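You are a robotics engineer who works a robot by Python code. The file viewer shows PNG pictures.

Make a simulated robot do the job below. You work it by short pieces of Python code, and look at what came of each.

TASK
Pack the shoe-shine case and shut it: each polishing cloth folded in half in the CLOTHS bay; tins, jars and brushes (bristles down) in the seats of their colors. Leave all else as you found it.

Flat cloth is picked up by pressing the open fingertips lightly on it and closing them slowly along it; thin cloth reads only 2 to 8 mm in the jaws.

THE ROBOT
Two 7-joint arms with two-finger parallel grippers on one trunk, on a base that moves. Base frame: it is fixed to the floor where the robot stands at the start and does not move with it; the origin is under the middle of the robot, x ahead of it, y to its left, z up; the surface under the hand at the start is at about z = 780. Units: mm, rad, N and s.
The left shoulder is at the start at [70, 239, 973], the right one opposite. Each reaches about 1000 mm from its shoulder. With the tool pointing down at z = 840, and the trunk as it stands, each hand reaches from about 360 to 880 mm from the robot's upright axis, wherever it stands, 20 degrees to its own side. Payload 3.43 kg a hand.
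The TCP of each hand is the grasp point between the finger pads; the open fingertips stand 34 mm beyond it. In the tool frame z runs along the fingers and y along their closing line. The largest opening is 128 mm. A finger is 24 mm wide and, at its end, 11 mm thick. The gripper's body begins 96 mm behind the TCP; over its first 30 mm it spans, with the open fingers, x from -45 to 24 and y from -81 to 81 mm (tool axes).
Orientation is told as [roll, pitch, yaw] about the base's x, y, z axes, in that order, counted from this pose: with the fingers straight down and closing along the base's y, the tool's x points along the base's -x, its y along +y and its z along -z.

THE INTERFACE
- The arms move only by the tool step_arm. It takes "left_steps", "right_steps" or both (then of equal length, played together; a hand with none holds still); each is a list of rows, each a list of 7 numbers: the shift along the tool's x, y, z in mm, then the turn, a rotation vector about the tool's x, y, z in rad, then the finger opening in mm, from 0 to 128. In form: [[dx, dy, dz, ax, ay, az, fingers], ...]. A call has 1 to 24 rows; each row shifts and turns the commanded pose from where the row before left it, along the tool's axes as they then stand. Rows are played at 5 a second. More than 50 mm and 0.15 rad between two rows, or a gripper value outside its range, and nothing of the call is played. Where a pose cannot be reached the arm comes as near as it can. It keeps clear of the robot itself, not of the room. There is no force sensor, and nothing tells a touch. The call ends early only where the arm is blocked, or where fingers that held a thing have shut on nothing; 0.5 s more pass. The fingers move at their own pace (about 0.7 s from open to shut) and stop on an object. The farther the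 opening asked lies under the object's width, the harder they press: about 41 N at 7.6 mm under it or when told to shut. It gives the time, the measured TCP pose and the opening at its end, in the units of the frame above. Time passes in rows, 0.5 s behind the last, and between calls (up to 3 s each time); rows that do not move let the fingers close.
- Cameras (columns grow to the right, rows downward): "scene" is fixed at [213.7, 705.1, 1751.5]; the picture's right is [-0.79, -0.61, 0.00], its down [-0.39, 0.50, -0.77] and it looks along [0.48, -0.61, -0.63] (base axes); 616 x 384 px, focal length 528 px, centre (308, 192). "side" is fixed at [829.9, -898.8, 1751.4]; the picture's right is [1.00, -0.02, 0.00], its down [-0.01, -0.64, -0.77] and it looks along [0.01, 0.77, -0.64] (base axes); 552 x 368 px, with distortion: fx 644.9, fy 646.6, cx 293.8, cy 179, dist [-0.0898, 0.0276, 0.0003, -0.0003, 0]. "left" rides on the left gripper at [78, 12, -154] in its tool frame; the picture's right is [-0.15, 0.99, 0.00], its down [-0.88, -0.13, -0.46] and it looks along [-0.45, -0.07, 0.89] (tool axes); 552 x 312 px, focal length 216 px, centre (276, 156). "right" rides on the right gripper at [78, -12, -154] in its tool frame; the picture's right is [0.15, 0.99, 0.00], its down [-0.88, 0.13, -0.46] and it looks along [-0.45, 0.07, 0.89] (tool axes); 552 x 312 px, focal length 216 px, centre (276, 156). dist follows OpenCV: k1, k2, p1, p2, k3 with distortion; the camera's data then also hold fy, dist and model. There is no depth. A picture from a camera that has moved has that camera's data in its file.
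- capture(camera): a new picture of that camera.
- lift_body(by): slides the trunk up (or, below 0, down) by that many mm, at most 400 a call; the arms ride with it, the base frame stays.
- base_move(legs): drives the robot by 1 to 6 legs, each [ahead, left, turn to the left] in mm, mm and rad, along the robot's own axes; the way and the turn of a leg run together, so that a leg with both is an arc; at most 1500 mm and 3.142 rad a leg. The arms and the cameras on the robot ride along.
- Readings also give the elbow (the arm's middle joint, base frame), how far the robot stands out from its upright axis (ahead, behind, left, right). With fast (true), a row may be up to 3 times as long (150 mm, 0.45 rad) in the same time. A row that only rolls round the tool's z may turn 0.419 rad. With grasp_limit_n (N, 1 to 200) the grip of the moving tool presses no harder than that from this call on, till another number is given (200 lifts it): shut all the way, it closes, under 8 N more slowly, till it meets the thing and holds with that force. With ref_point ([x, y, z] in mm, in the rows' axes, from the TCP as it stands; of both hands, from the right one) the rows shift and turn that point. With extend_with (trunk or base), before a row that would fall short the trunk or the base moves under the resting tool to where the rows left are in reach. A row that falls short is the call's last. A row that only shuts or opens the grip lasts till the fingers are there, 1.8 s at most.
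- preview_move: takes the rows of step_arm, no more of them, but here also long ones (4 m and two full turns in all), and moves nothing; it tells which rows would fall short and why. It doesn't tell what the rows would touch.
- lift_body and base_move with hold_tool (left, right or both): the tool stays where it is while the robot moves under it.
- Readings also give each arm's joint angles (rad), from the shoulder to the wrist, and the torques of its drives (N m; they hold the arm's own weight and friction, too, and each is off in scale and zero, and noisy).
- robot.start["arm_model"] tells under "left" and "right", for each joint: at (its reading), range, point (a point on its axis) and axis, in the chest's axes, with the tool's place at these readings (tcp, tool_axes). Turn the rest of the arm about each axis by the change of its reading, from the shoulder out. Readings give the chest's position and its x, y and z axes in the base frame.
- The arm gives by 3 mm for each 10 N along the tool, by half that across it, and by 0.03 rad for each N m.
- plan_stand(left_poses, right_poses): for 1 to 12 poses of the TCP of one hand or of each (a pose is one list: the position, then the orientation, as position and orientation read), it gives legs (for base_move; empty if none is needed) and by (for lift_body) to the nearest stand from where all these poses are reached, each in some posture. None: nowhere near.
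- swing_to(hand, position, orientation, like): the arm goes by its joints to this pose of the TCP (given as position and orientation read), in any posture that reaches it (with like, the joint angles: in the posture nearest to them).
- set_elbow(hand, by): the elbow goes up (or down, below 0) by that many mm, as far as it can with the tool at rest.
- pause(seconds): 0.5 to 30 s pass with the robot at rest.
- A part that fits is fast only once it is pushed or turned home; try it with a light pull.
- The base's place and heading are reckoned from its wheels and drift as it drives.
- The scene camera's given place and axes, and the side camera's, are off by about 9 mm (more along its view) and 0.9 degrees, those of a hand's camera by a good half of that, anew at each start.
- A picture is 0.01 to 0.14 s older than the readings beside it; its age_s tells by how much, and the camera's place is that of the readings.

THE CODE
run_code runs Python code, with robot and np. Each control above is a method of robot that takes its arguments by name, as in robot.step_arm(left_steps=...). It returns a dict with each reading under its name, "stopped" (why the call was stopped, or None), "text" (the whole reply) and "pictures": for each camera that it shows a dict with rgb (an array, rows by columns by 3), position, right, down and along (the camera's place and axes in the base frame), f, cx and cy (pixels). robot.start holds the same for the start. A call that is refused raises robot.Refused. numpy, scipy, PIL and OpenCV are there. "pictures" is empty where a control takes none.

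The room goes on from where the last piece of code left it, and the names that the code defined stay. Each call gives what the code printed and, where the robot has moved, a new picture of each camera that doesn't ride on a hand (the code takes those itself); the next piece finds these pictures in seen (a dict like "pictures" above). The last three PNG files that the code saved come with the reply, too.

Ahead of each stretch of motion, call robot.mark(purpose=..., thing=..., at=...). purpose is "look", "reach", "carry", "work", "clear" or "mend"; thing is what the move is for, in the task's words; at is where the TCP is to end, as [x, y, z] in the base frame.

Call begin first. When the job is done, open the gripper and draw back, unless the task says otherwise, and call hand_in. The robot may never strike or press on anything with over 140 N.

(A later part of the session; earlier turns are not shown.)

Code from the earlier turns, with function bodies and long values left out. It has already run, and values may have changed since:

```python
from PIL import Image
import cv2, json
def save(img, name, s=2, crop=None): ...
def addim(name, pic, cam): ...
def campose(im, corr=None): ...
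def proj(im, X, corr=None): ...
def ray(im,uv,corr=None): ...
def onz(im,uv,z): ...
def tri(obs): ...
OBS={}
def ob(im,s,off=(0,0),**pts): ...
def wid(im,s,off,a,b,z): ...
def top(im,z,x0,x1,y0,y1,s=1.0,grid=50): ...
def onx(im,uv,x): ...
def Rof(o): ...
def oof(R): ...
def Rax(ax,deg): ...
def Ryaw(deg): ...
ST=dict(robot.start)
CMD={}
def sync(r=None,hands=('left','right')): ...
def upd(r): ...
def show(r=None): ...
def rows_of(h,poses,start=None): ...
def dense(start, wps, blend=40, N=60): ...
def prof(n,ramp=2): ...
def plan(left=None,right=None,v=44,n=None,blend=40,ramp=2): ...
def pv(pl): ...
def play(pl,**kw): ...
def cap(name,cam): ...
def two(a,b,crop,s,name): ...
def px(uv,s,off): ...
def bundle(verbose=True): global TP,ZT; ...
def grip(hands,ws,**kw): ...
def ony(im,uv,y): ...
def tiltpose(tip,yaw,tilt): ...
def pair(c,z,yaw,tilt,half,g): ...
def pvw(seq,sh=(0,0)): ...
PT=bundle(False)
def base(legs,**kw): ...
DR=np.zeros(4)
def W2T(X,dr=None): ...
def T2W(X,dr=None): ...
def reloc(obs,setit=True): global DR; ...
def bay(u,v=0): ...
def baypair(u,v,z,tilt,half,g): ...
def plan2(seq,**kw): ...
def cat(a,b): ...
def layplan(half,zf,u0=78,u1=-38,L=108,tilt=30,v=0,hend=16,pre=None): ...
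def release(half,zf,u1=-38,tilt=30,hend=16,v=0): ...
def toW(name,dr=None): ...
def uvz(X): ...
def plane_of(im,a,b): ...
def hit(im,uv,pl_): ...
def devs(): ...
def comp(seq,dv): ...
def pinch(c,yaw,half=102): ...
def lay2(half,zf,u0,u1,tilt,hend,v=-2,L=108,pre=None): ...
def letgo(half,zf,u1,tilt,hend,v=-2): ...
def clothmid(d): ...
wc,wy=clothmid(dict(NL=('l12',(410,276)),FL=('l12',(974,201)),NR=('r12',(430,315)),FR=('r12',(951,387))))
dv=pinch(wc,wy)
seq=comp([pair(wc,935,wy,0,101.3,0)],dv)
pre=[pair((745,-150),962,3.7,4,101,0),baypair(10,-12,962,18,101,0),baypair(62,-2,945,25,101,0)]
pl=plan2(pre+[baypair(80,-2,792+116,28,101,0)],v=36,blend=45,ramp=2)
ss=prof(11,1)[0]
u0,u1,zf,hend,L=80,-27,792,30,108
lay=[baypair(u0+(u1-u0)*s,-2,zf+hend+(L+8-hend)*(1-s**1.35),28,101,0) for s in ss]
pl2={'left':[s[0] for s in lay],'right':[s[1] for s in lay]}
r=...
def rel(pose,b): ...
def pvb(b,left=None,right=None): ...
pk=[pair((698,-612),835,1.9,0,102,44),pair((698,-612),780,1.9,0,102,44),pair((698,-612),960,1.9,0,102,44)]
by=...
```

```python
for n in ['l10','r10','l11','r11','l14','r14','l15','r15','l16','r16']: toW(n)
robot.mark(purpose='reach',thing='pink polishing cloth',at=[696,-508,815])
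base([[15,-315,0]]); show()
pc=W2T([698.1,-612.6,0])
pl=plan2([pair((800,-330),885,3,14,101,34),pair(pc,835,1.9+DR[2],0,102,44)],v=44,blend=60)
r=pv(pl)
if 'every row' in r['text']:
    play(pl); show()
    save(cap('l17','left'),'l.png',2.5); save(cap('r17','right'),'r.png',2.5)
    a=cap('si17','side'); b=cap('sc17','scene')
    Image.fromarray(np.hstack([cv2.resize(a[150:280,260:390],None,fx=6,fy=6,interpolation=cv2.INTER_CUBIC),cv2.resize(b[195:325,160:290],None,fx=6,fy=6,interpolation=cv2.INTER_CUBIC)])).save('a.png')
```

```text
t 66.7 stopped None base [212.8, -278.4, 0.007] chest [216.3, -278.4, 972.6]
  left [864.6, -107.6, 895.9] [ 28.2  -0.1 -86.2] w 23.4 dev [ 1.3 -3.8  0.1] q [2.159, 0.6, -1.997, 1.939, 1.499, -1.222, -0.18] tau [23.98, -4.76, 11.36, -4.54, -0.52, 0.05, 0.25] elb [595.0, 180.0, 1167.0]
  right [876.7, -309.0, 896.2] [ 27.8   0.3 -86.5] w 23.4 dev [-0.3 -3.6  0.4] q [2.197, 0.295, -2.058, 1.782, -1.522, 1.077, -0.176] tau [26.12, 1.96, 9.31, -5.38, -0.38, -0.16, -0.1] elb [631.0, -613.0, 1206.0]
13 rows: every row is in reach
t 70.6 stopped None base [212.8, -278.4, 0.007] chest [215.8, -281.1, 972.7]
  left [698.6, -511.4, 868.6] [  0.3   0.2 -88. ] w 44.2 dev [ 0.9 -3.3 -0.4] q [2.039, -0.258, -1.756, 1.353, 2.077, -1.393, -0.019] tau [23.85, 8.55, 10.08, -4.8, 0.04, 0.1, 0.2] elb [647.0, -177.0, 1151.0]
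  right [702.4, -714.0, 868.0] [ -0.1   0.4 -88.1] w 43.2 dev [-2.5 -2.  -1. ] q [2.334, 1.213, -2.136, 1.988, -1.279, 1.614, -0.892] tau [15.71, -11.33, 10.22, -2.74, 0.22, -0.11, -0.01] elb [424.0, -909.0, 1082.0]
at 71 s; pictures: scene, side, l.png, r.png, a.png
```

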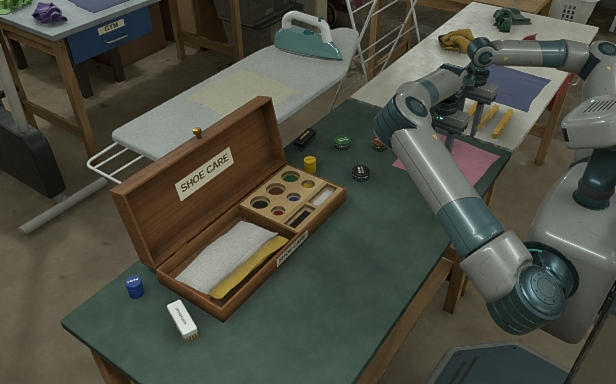

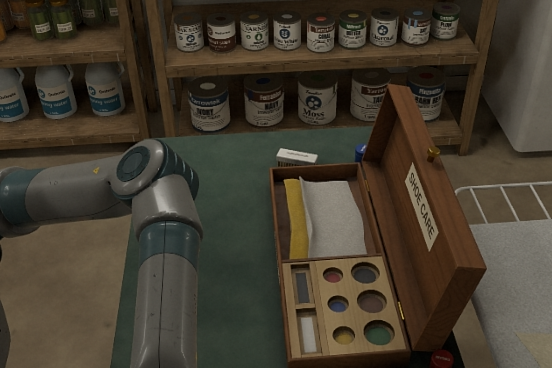

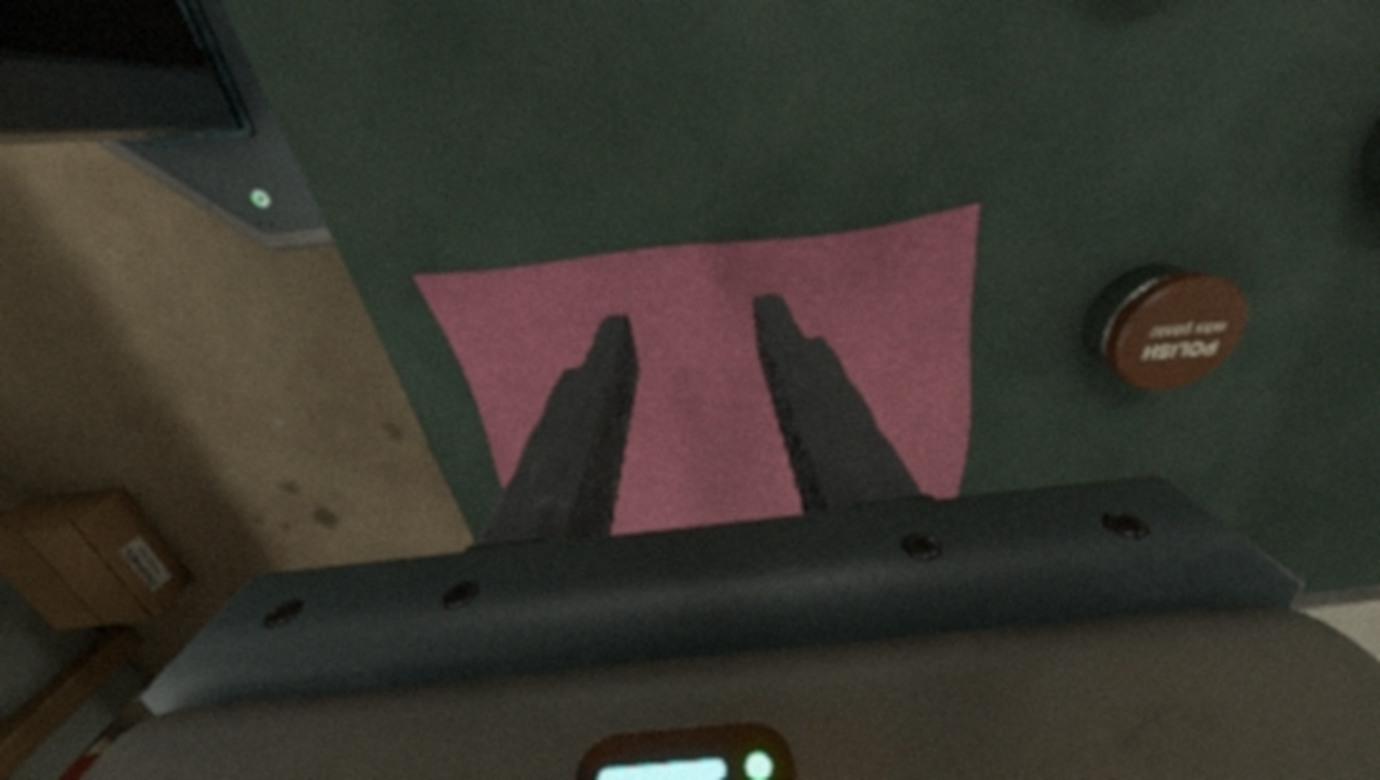

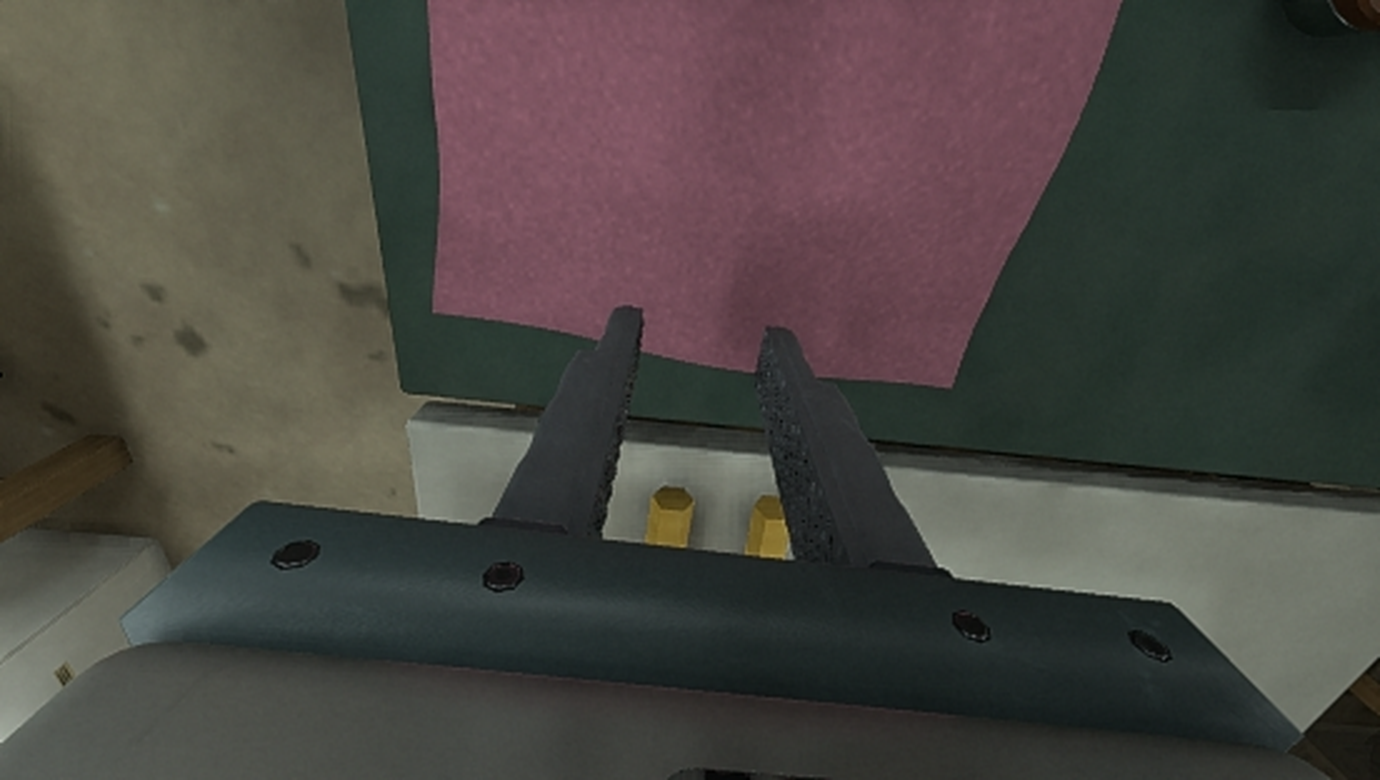

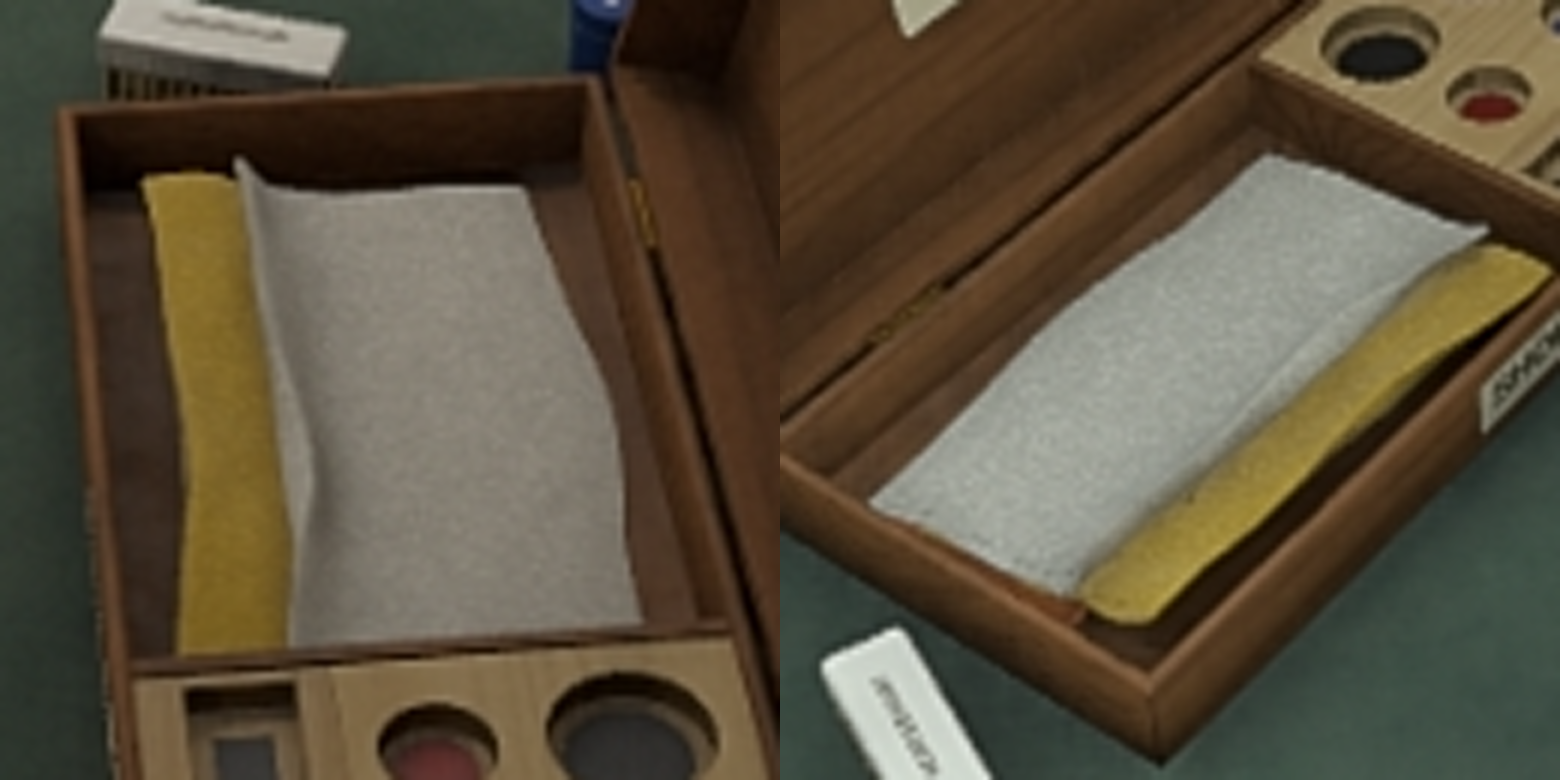

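```python
pc,py=clothmid(dict(NL=('l17',(413,275)),FL=('l17',(981,204)),NR=('r17',(432,312)),FR=('r17',(953,389))))
robot.mark(purpose='reach',thing='pink polishing cloth',at=[700,-512,815])
dv=pinch(pc,py)
save(cap('l18','left'),'l.png',2); save(cap('r18','right'),'r.png',2)
print('white fold L',uvz(tri([('si17',px((238,158),6,(260,150))),('sc17',px((1068-780,596),6,(160,195))),('l16w',np.array((520,197))/2)])))
plr=plane_of('sc17',px((1230-780,425),6,(160,195)),px((1400-780,283),6,(160,195)))
for uv in [(300,410),(316,480),(305,560)]: print('ridge',uvz(hit('si17',px(uv,6,(260,150)),plr)))
```

```text
{'NL': array([ 572.8, -490.6,  781.3]), 'FL': array([ 826.5, -485.9,  781.3]), 'NR': array([ 580.4, -740. ,  781.3]), 'FR': array([ 834.4, -735.3,  781.3])} [ 704.9 -614.2  781.3] 1.7852953494423995
press {'left': [-0.7, -0.0, 1.7], 'right': [-0.7, 1.0, 1.5]} [[701.1, -512.3, 815.7], [707.4, -715.2, 815.5]]
t 74.1 stopped None base [212.8, -278.4, 0.007] chest [215.0, -280.7, 973.0]
  left [701.6, -512.4, 815.7] [  0.1   0.  -88.4] w 2.2 dev [ 0.7 -3.4  1.3] q [1.963, -0.269, -1.81, 1.379, 2.018, -1.325, -0.002] tau [23.18, 5.2, 8.24, -3.93, -0.03, -0.24, 0.11] elb [658.0, -181.0, 1121.0]
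  right [707.3, -714.7, 815.6] [  0.    0.6 -88.6] w 2.6 dev [-3.3 -0.5  0.6] q [2.204, 1.237, -2.119, 2.009, -1.365, 1.532, -0.876] tau [14.65, -8.46, 8.04, -2.98, -0.54, 0.17, 0.02] elb [430.0, -912.0, 1058.0]
white fold L [-38.9 125.6 812.3]
ridge [-28.6  -3.9 803.6]
ridge [-26.2 -33.9 797.9]
ridge [-35.3 -81.4 807.2]
at 74 s; pictures: scene, side, l.png, r.png
```

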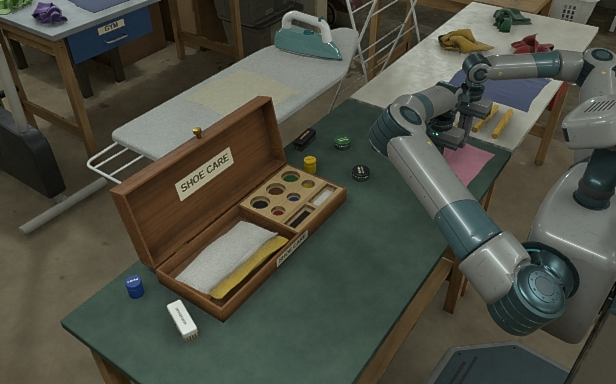

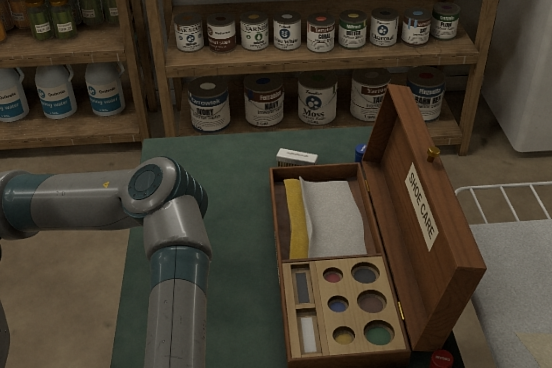

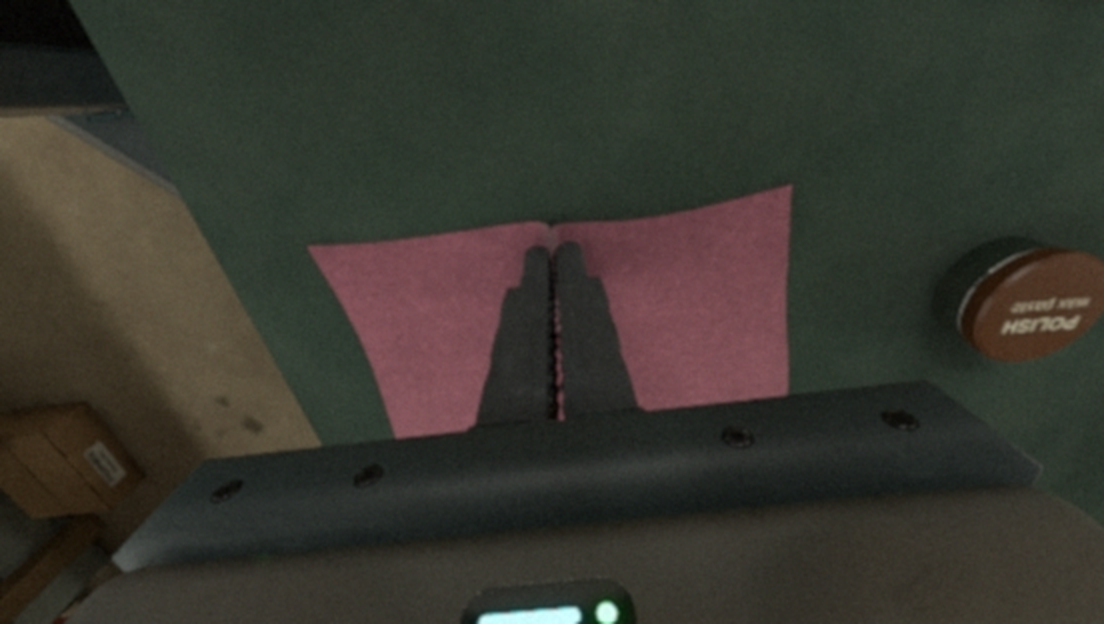

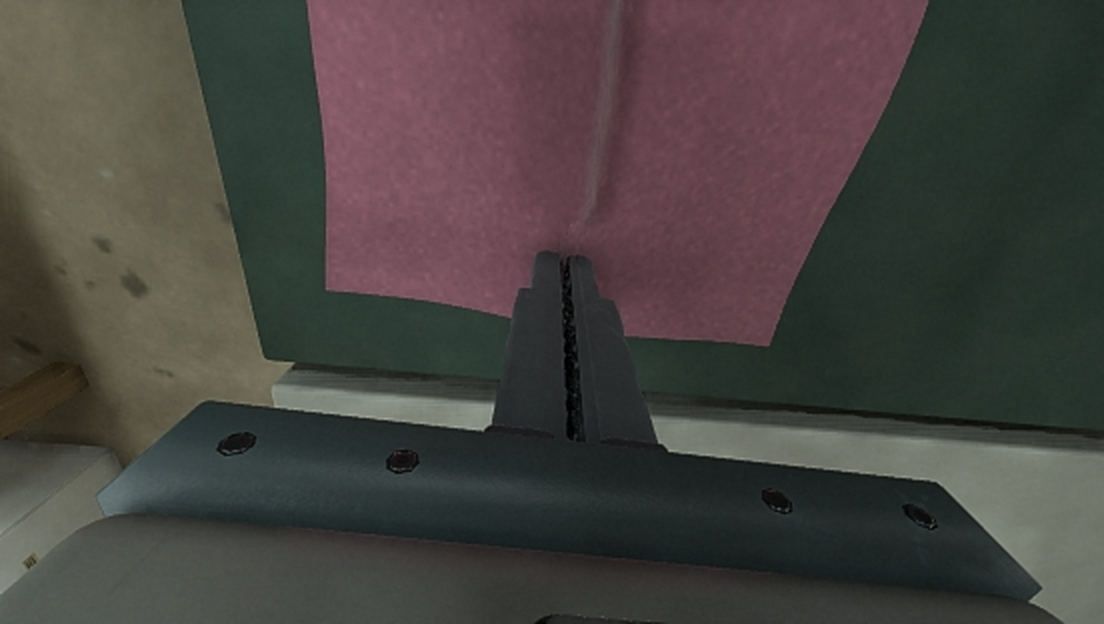

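```python
toW('r13');toW('l13')
O2={
'tBlack':[('r12w',(1145,320),2.5),('r13w',(1000,294),2),('r14w',(805,209),2),('l14w',(775,368),2),('sc0',None,0),('r0',None,0)],
'tGreen':[('r12w',(1281,552),2.5),('r14w',(904,356),2),('sc0',None,0),('l0',None,0)],
'tBrown':[('r14w',(762,400),2),('sc0',None,0)],
'jYel':[('r14w',(1066,151),2),('l14w',(981,297),2),('r4',None,0),('sc0',None,0)],
'jBlue':[('l10w',(612,27),2),('sc0',None,0)],
}
for k,l in O2.items():
    o=[(im,OBS[k][im] if uv is None else np.array(uv)/s) for im,uv,s in l]
    X=tri(o); PT[k]=X; print(k,X,[round(float(np.linalg.norm(proj(im,X)-uv)),1) for im,uv in o])
def strip(ims,c,z,r=45,s=4):
    return np.hstack([top(im,z,int(c[0]-r),int(c[0]-r)+2*r,int(c[1]-r),int(c[1]-r)+2*r,s,grid=10) for im in ims])
Image.fromarray(np.vstack([strip(['r12w','r13w','r14w','l14w'],PT['tBlack'],PT['tBlack'][2]),strip(['r14w','l14w','r4','sc0'],PT['jYel'],PT['jYel'][2]),strip(['r14w','l14w','sc0','l0'],[1102,-408],813,60,3)])).save('a.png')
Image.fromarray(np.vstack([strip(['si0','si17','l14w','r4'],[1090,-267],828),strip(['l10w','sc0','si0','l16w'],PT['jBlue'],PT['jBlue'][2]),strip(['l10w','l8w','l0','sc0'],[865,316],813,60,3)])).save('b.png')
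```

```text
tBlack [ 861.9 -375.5  807.9] [1.3, 0.4, 0.9, 1.0, 0.6, 0.6]
tGreen [1002.  -475.5  806.7] [1.2, 0.7, 0.4, 0.4]
tBrown [ 901.1 -543.8  808.1] [0.0, 0.0]
jYel [1000.8 -305.9  824.5] [1.3, 0.6, 0.6, 0.1]
jBlue [1022.3  323.2  824.9] [0.0, 0.0]
at 74 s; pictures: a.png, b.png
```

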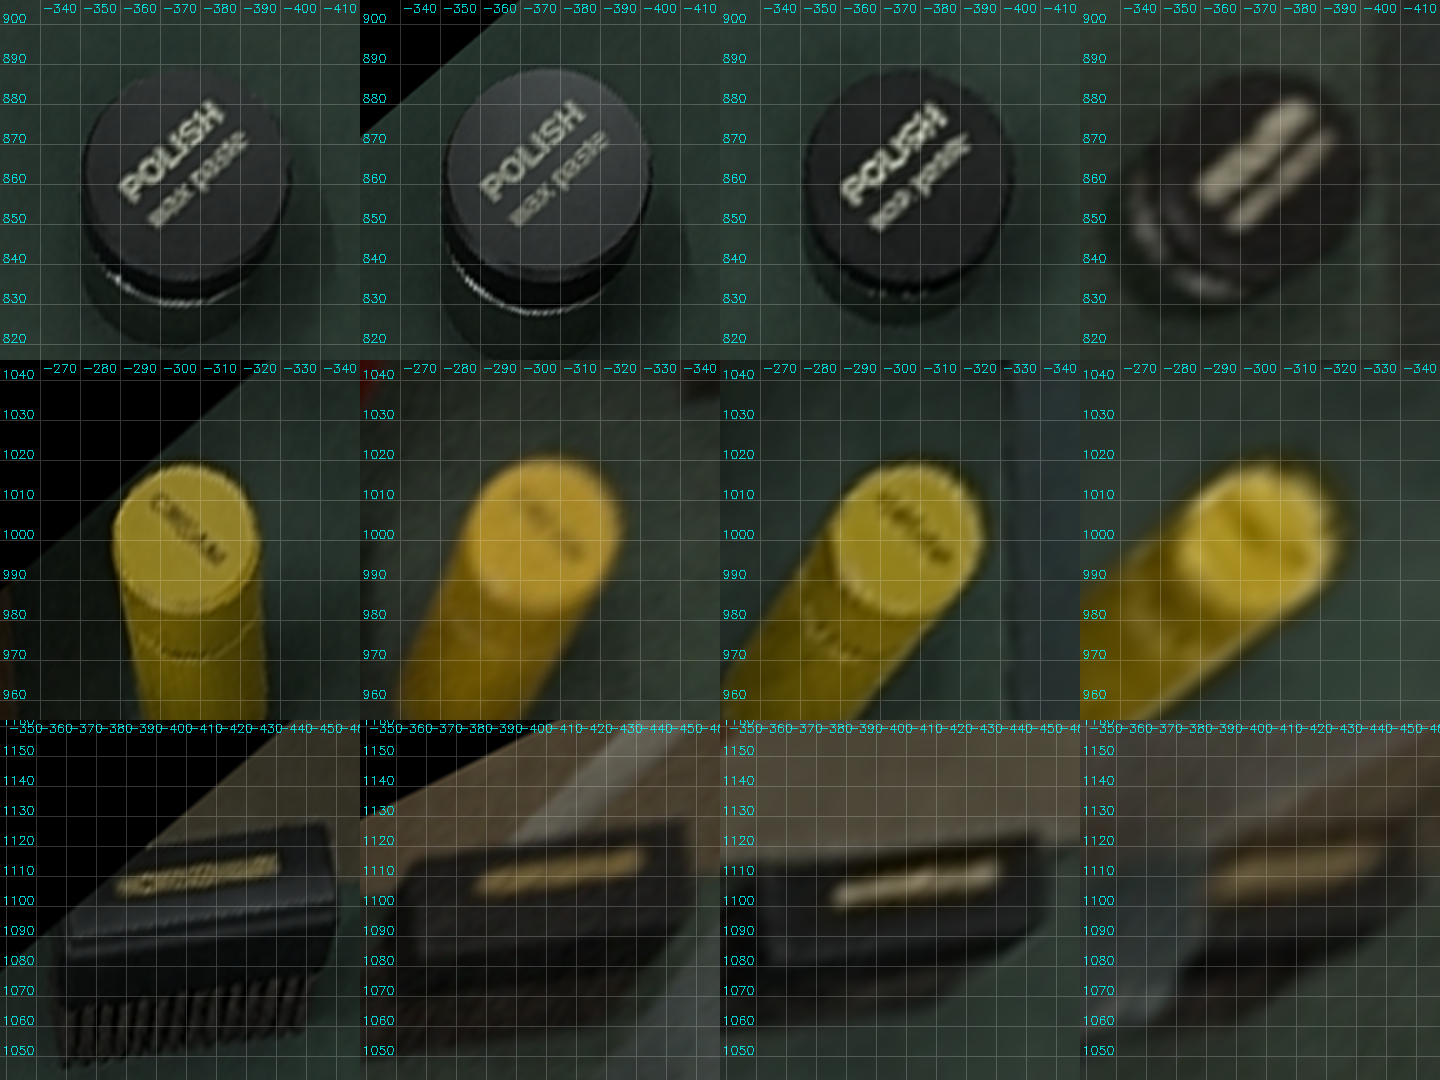

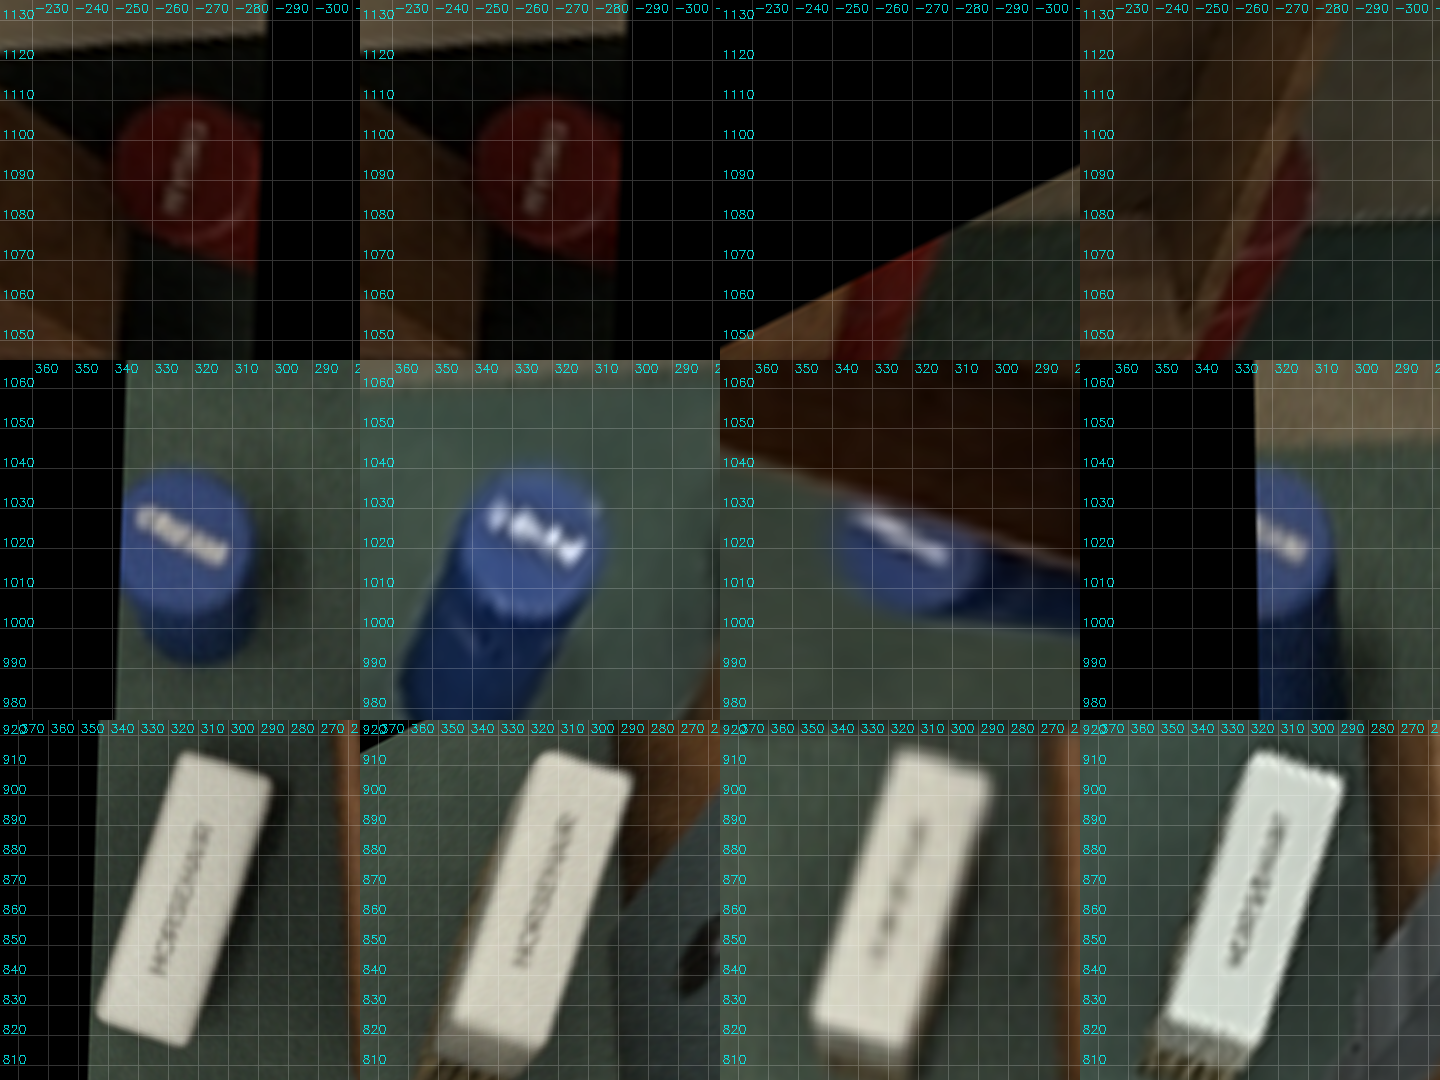

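```python
robot.mark(purpose='carry',thing='pink polishing cloth',at=[845,212,855])
seq=comp([pair(pc,895,py,0,101.3,0),pair(pc+[30,170],965,py+1,3,101,0)],dv)
pl=plan2(seq,v=36,blend=45)
r=pv(pl)
if 'every row' in r['text']: play(pl); show()
save(cap('l19','left'),'l.png',2); save(cap('r19','right'),'r.png',2)
def tp(tip,yaw,lean=0,g=70):
    # lean>0: tool turned about its closing line, wrist toward the camera side
    R=Ryaw(yaw)@Rax([0,1,0],-lean+1e-9)
    return (np.array(tip,float)-34*R[:,2],R,g)
print(tp([0,0,0],0,20)[0], tp([0,0,0],-90,-35)[0])
by=[pair((760,-200),960,3,10,101,0),baypair(52,-2,950,20,101,0),baypair(52,-2,910,20,101,0),baypair(-60,-2,825,20,101,0)]
away=(np.array([700,330,1000.]),Ryaw(-30),70)
rs=[tp([800,-200,900],-50),tp([862,-375,797],-15),tp([862,-375,880],-15),tp([985,-66,860],-10),tp([985,-66,825],-10),tp([985,-66,880],-10),tp([901,-544,880],-30),tp([901,-544,797],-30),tp([1002,-475,797],-20),tp([993,-206,860],-10),
    tp([1001,-306,800],-10),tp([1060,-330,900],-86,-35),tp([1092,-266,805],-86,-35),tp([922,-70,835],-86,-35),tp([1000,-400,900],-86,0),tp([1106,-408,800],-83,0),tp([1106,-408,870],-83,0),tp([862,-91,825],-86,0)]
ls=[tp([900,330,900],0,25),tp([1022,323,805],0,25),tp([900,323,880],0,25),tp([927,-141,880],0,25),tp([927,-141,830],0,25),tp([865,316,880],-18,0),tp([865,316,800],-18,0),tp([870,-198,880],-86,0),tp([870,-198,825],-86,0)]
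def pvb(b,left=None,right=None,n=200):
    kw={h+'_steps':rows_of(h,[rel(p,b) for p in s]) for h,s in(('left',left),('right',right)) if s}
    try: t=robot.preview_move(**kw)['text']
    except Exception as e: t=str(e)
    print(b,t[:n]); return 'every row' in t
for b in [(222,-100,15),(222,-100,20),(222,-50,15),(222,-140,10)]:
    pvb(b,[s[0] for s in by],[s[1] for s in by])
    pvb(b,[away]*10,rs[:10]); pvb(b,[away]*9,rs[:1]+rs[10:])
    pvb(b,ls,[(np.array([700,-520,1000.]),Ryaw(-60),70)]*len(ls))
```

```text
11 rows: every row is in reach
t 77.1 stopped None base [212.8, -278.5, 0.007] chest [216.0, -280.0, 973.3]
  left [728.2, -343.7, 998.7] [  3.    0.2 -87.4] w 2.2 dev [ 0.8 -3.5 -0.7] q [2.196, 0.126, -1.672, 1.578, 2.135, -1.553, -0.115] tau [24.83, 2.97, 11.05, -5.63, -0.01, -0.19, 0.2] elb [631.0, -15.0, 1222.0]
  right [739.7, -545.5, 999.4] [  2.5   0.5 -87.6] w 2.6 dev [-0.9 -2.3 -0.6] q [2.351, 0.819, -1.913, 1.859, -1.042, 1.635, -0.632] tau [20.89, -6.88, 9.08, -4.16, -0.1, 0.01, -0.06] elb [517.0, -808.0, 1188.0]
[-11.6   0.   31.9] [  0.  -19.5  27.9]
(222, -100, 15) every row is in reach
(222, -100, 15) every row is in reach
(222, -100, 15) right hand would fall short: row 8 (row 8: the arm is stretched; short by 44.0 mm and 0.0 rad; another posture of the arm reaches the last pose; with extend_with the robot looks for a place from which
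(222, -100, 15) left hand would fall short: row 8, 9 (row 8: joint 2 at its end (1 is at the shoulder); short by 22.0 mm and 0.052 rad; the last pose is in reach with the trunk moved by 100.0 mm; with extend_with the
(222, -100, 20) every row is in reach
(222, -100, 20) every row is in reach
(222, -100, 20) every row is in reach
(222, -100, 20) left hand would fall short: row 8, 9 (row 8: joint 2 at its end (1 is at the shoulder); short by 71.0 mm and 0.157 rad; no clear posture reaches the last pose from here; it does with the base 0.0 mm a
(222, -50, 15) every row is in reach
(222, -50, 15) every row is in reach
(222, -50, 15) right hand would fall short: row 7, 8 (row 7: the arm is stretched; short by 7.0 mm and 0.0 rad; another posture of the arm reaches the last pose; with extend_with the robot looks for a place from whi
(222, -50, 15) left hand would fall short: row 8, 9 (row 8: joint 2 at its end (1 is at the shoulder); short by 71.0 mm and 0.157 rad; no clear posture reaches the last pose from here; it does with the base 0.0 mm a
(222, -140, 10) every row is in reach
(222, -140, 10) every row is in reach
(222, -140, 10) right hand would fall short: row 4, 7, 8 (row 4: the arm is stretched; short by 20.0 mm and 0.0 rad; another posture of the arm reaches the last pose; with extend_with the robot looks for a place from
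(222, -140, 10) every row is in reach
at 77 s; pictures: scene, side, l.png, r.png
```

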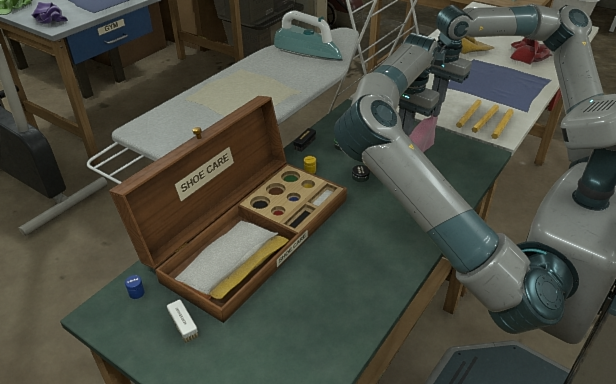

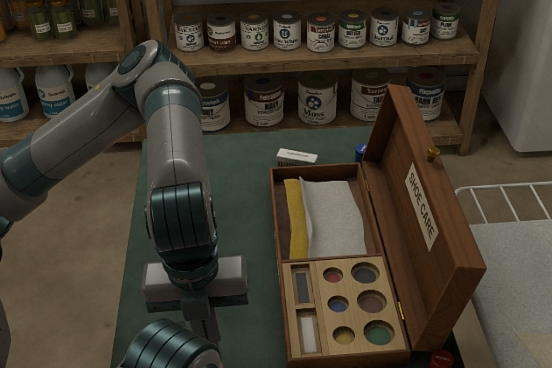

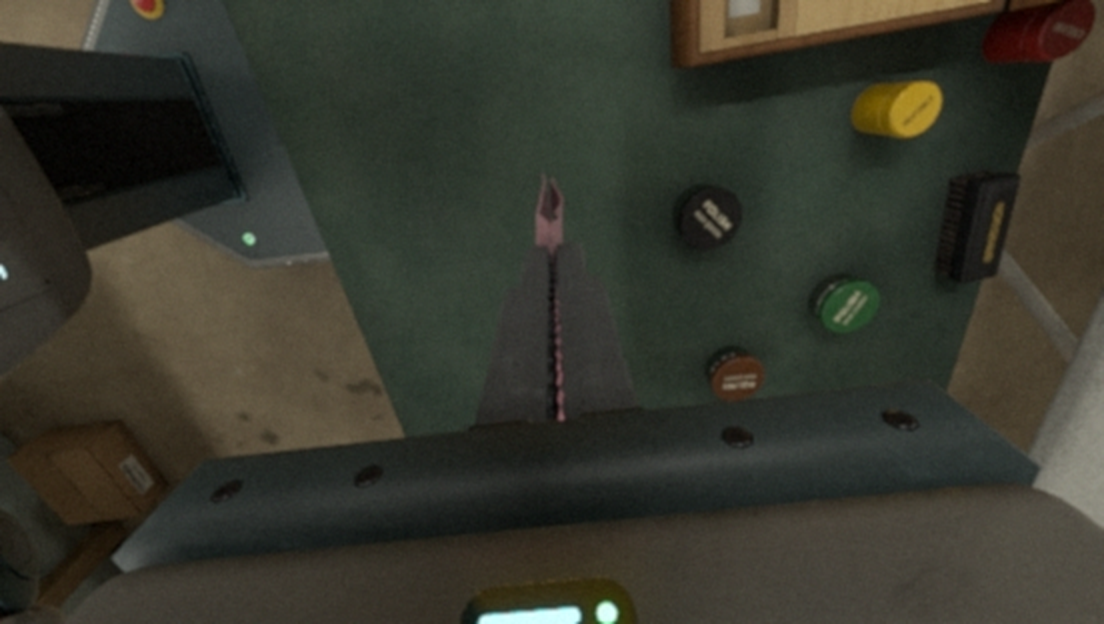

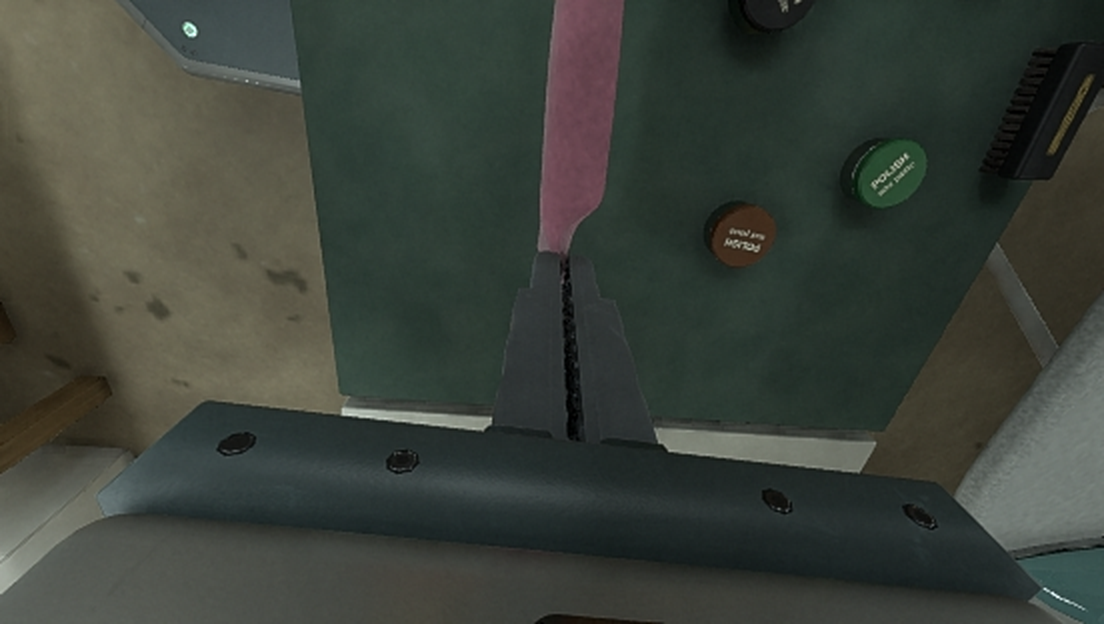

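```python
def leg_to(x,y,hdeg):
    b=np.array(ST['robot x, y, heading']); th=np.radians(hdeg)-b[2]
    d=Rax([0,0,1],-np.degrees(b[2]+th/2)+1e-9)@np.array([x-b[0],y-b[1],0.])
    k=1 if abs(th)<1e-6 else (th/2)/np.sin(th/2)
    return [float(d[0]*k),float(d[1]*k),float(th)]
lg=leg_to(226,-105,20); print(lg)
base([lg]); show()
save(cap('l20','left'),'l.png',2.5); save(cap('r20','right'),'r.png',2.5)
```

```text
[43.93102502499843, 169.2439329964367, 0.3420658503988659]
t 79.3 stopped None base [226.6, -102.4, 0.344] chest [231.4, -103.1, 973.3]
  left [735.7, 6.2, 998.9] [  3.2  -0.1 -68.2] w 2.2 dev [ 3.  -3.4 -0.5] q [2.196, 0.131, -1.67, 1.585, 2.131, -1.548, -0.113] tau [24.7, 4.23, 10.26, -5.74, -0.23, -0.31, 0.29] elb [535.0, 286.0, 1222.0]
  right [813.0, -181.0, 999.3] [  2.8   0.3 -68.4] w 2.6 dev [ 0.8 -3.3 -0.7] q [2.353, 0.819, -1.913, 1.866, -1.047, 1.634, -0.627] tau [21.1, -6.5, 9.19, -4.29, -0.09, 0.0, -0.05] elb [689.0, -502.0, 1188.0]
at 80 s; pictures: scene, side, l.png, r.png
```

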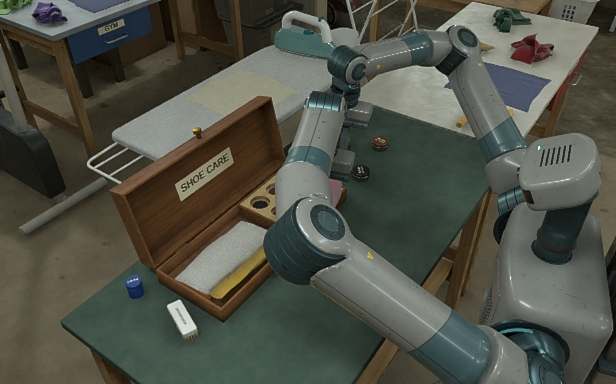

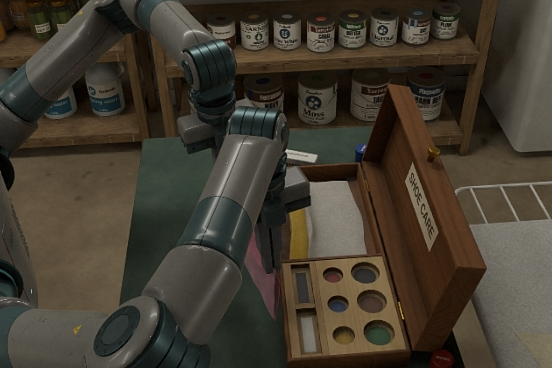

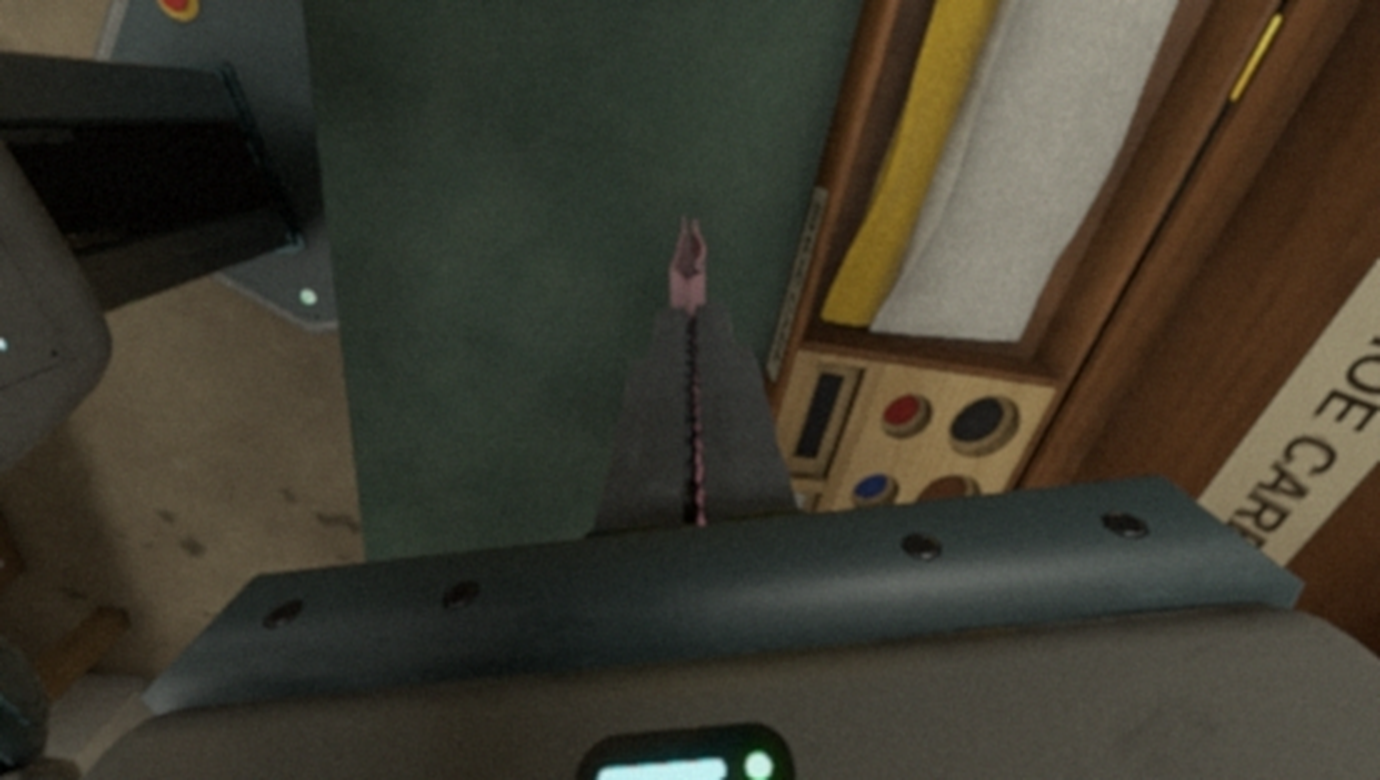

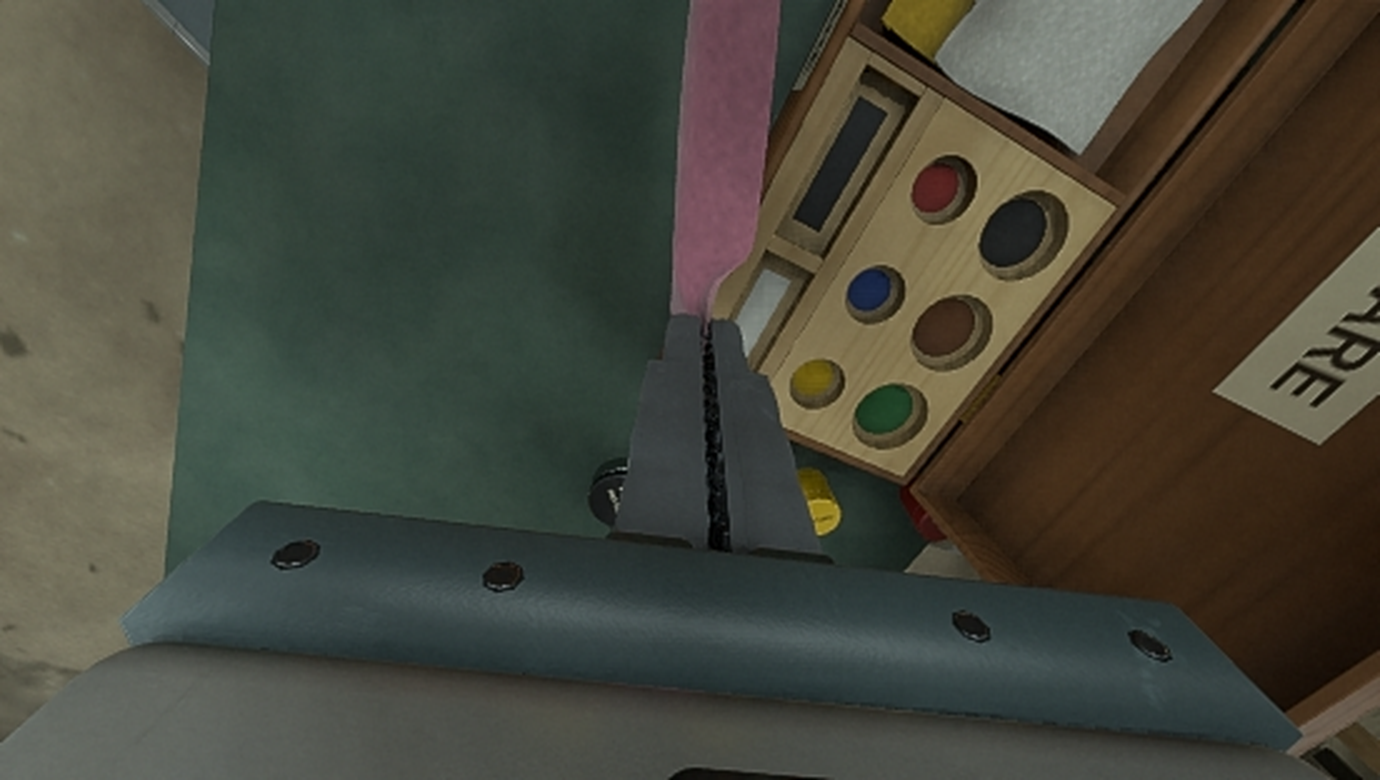

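```python
reloc([('l20',2.5,(0,0),dict(hRed=(906,415),hBlack=(984,425),iFL=(1058,388),iNL=(801,348)))],False)
reloc([('r20',2.5,(0,0),dict(hRed=(944,189),hBlack=(1023,234),hBlue=(875,294),hBrown=(951,332),hYel=(817,383),hGreen=(890,415),iFL=(1117,209),iNL=(848,36),iFR=(902,477)))])
def resync(hands=('left','right')):
    for h in hands: CMD[h][0]=np.array(ST[h+'_position'],float)
resync()
pre=[baypair(-5,-10,960,13,101,0),baypair(42,-2,945,18,101,0)]
pl=plan2(pre+[baypair(54,-2,795+116,20,101,0)],v=34,blend=40,ramp=2)
ss=prof(11,1)[0]; u0,u1,zf,hend,L=54,-56,795,30,108
lay=[baypair(u0+(u1-u0)*s,-2,zf+hend+(L+8-hend)*(1-s**1.35),20,101,0) for s in ss]
pl=cat(pl,{'left':[s[0] for s in lay],'right':[s[1] for s in lay]})
r=pv(pl)
if 'every row' in r['text']:
    n=len(pl['left'])
    if n>24:
        r=play({h:pl[h][:n-11] for h in pl})
        if not r['stopped']: play({h:pl[h][n-11:] for h in pl})
    else: play(pl)
    show()
    save(cap('l21','left'),'l.png',2); save(cap('r21','right'),'r.png',2)
    save(cap('si21','side'),'a.png',5,(200,100,420,300))
```

```text
drift [5.82, 0.2, -0.58, 0.05] [('hRed', 0.5), ('hBlack', 0.5), ('iFL', 0.7), ('iNL', 0.3)]
drift [4.74, -1.04, -0.15, 0.2] [('hRed', 0.3), ('hBlack', 0.7), ('hBlue', 0.2), ('hBrown', 0.3), ('hYel', 0.1), ('hGreen', 0.2), ('iFL', 1.0), ('iNL', 0.2), ('iFR', 0.4)]
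24 rows: every row is in reach
t 85.7 stopped None base [226.6, -102.5, 0.344] chest [231.5, -101.3, 973.5]
  left [848.2, 207.3, 858.0] [ 20.2  -0.1 -86.7] w 2.2 dev [1.5 0.6 1.1] q [1.934, 0.464, -1.813, 1.682, 1.599, -1.244, -0.632] tau [28.56, -0.96, 12.05, -2.67, -0.39, 0.22, 0.08] elb [511.0, 426.0, 1108.0]
  right [859.0, 6.3, 857.6] [ 19.5   0.1 -87. ] w 2.6 dev [0.3 1.3 0.7] q [2.15, 0.403, -2.063, 1.855, -1.468, 1.227, 0.079] tau [25.98, 0.32, 9.54, -4.57, -0.28, -0.01, 0.0] elb [749.0, -322.0, 1183.0]
at 86 s; pictures: scene, side, l.png, r.png, a.png
```

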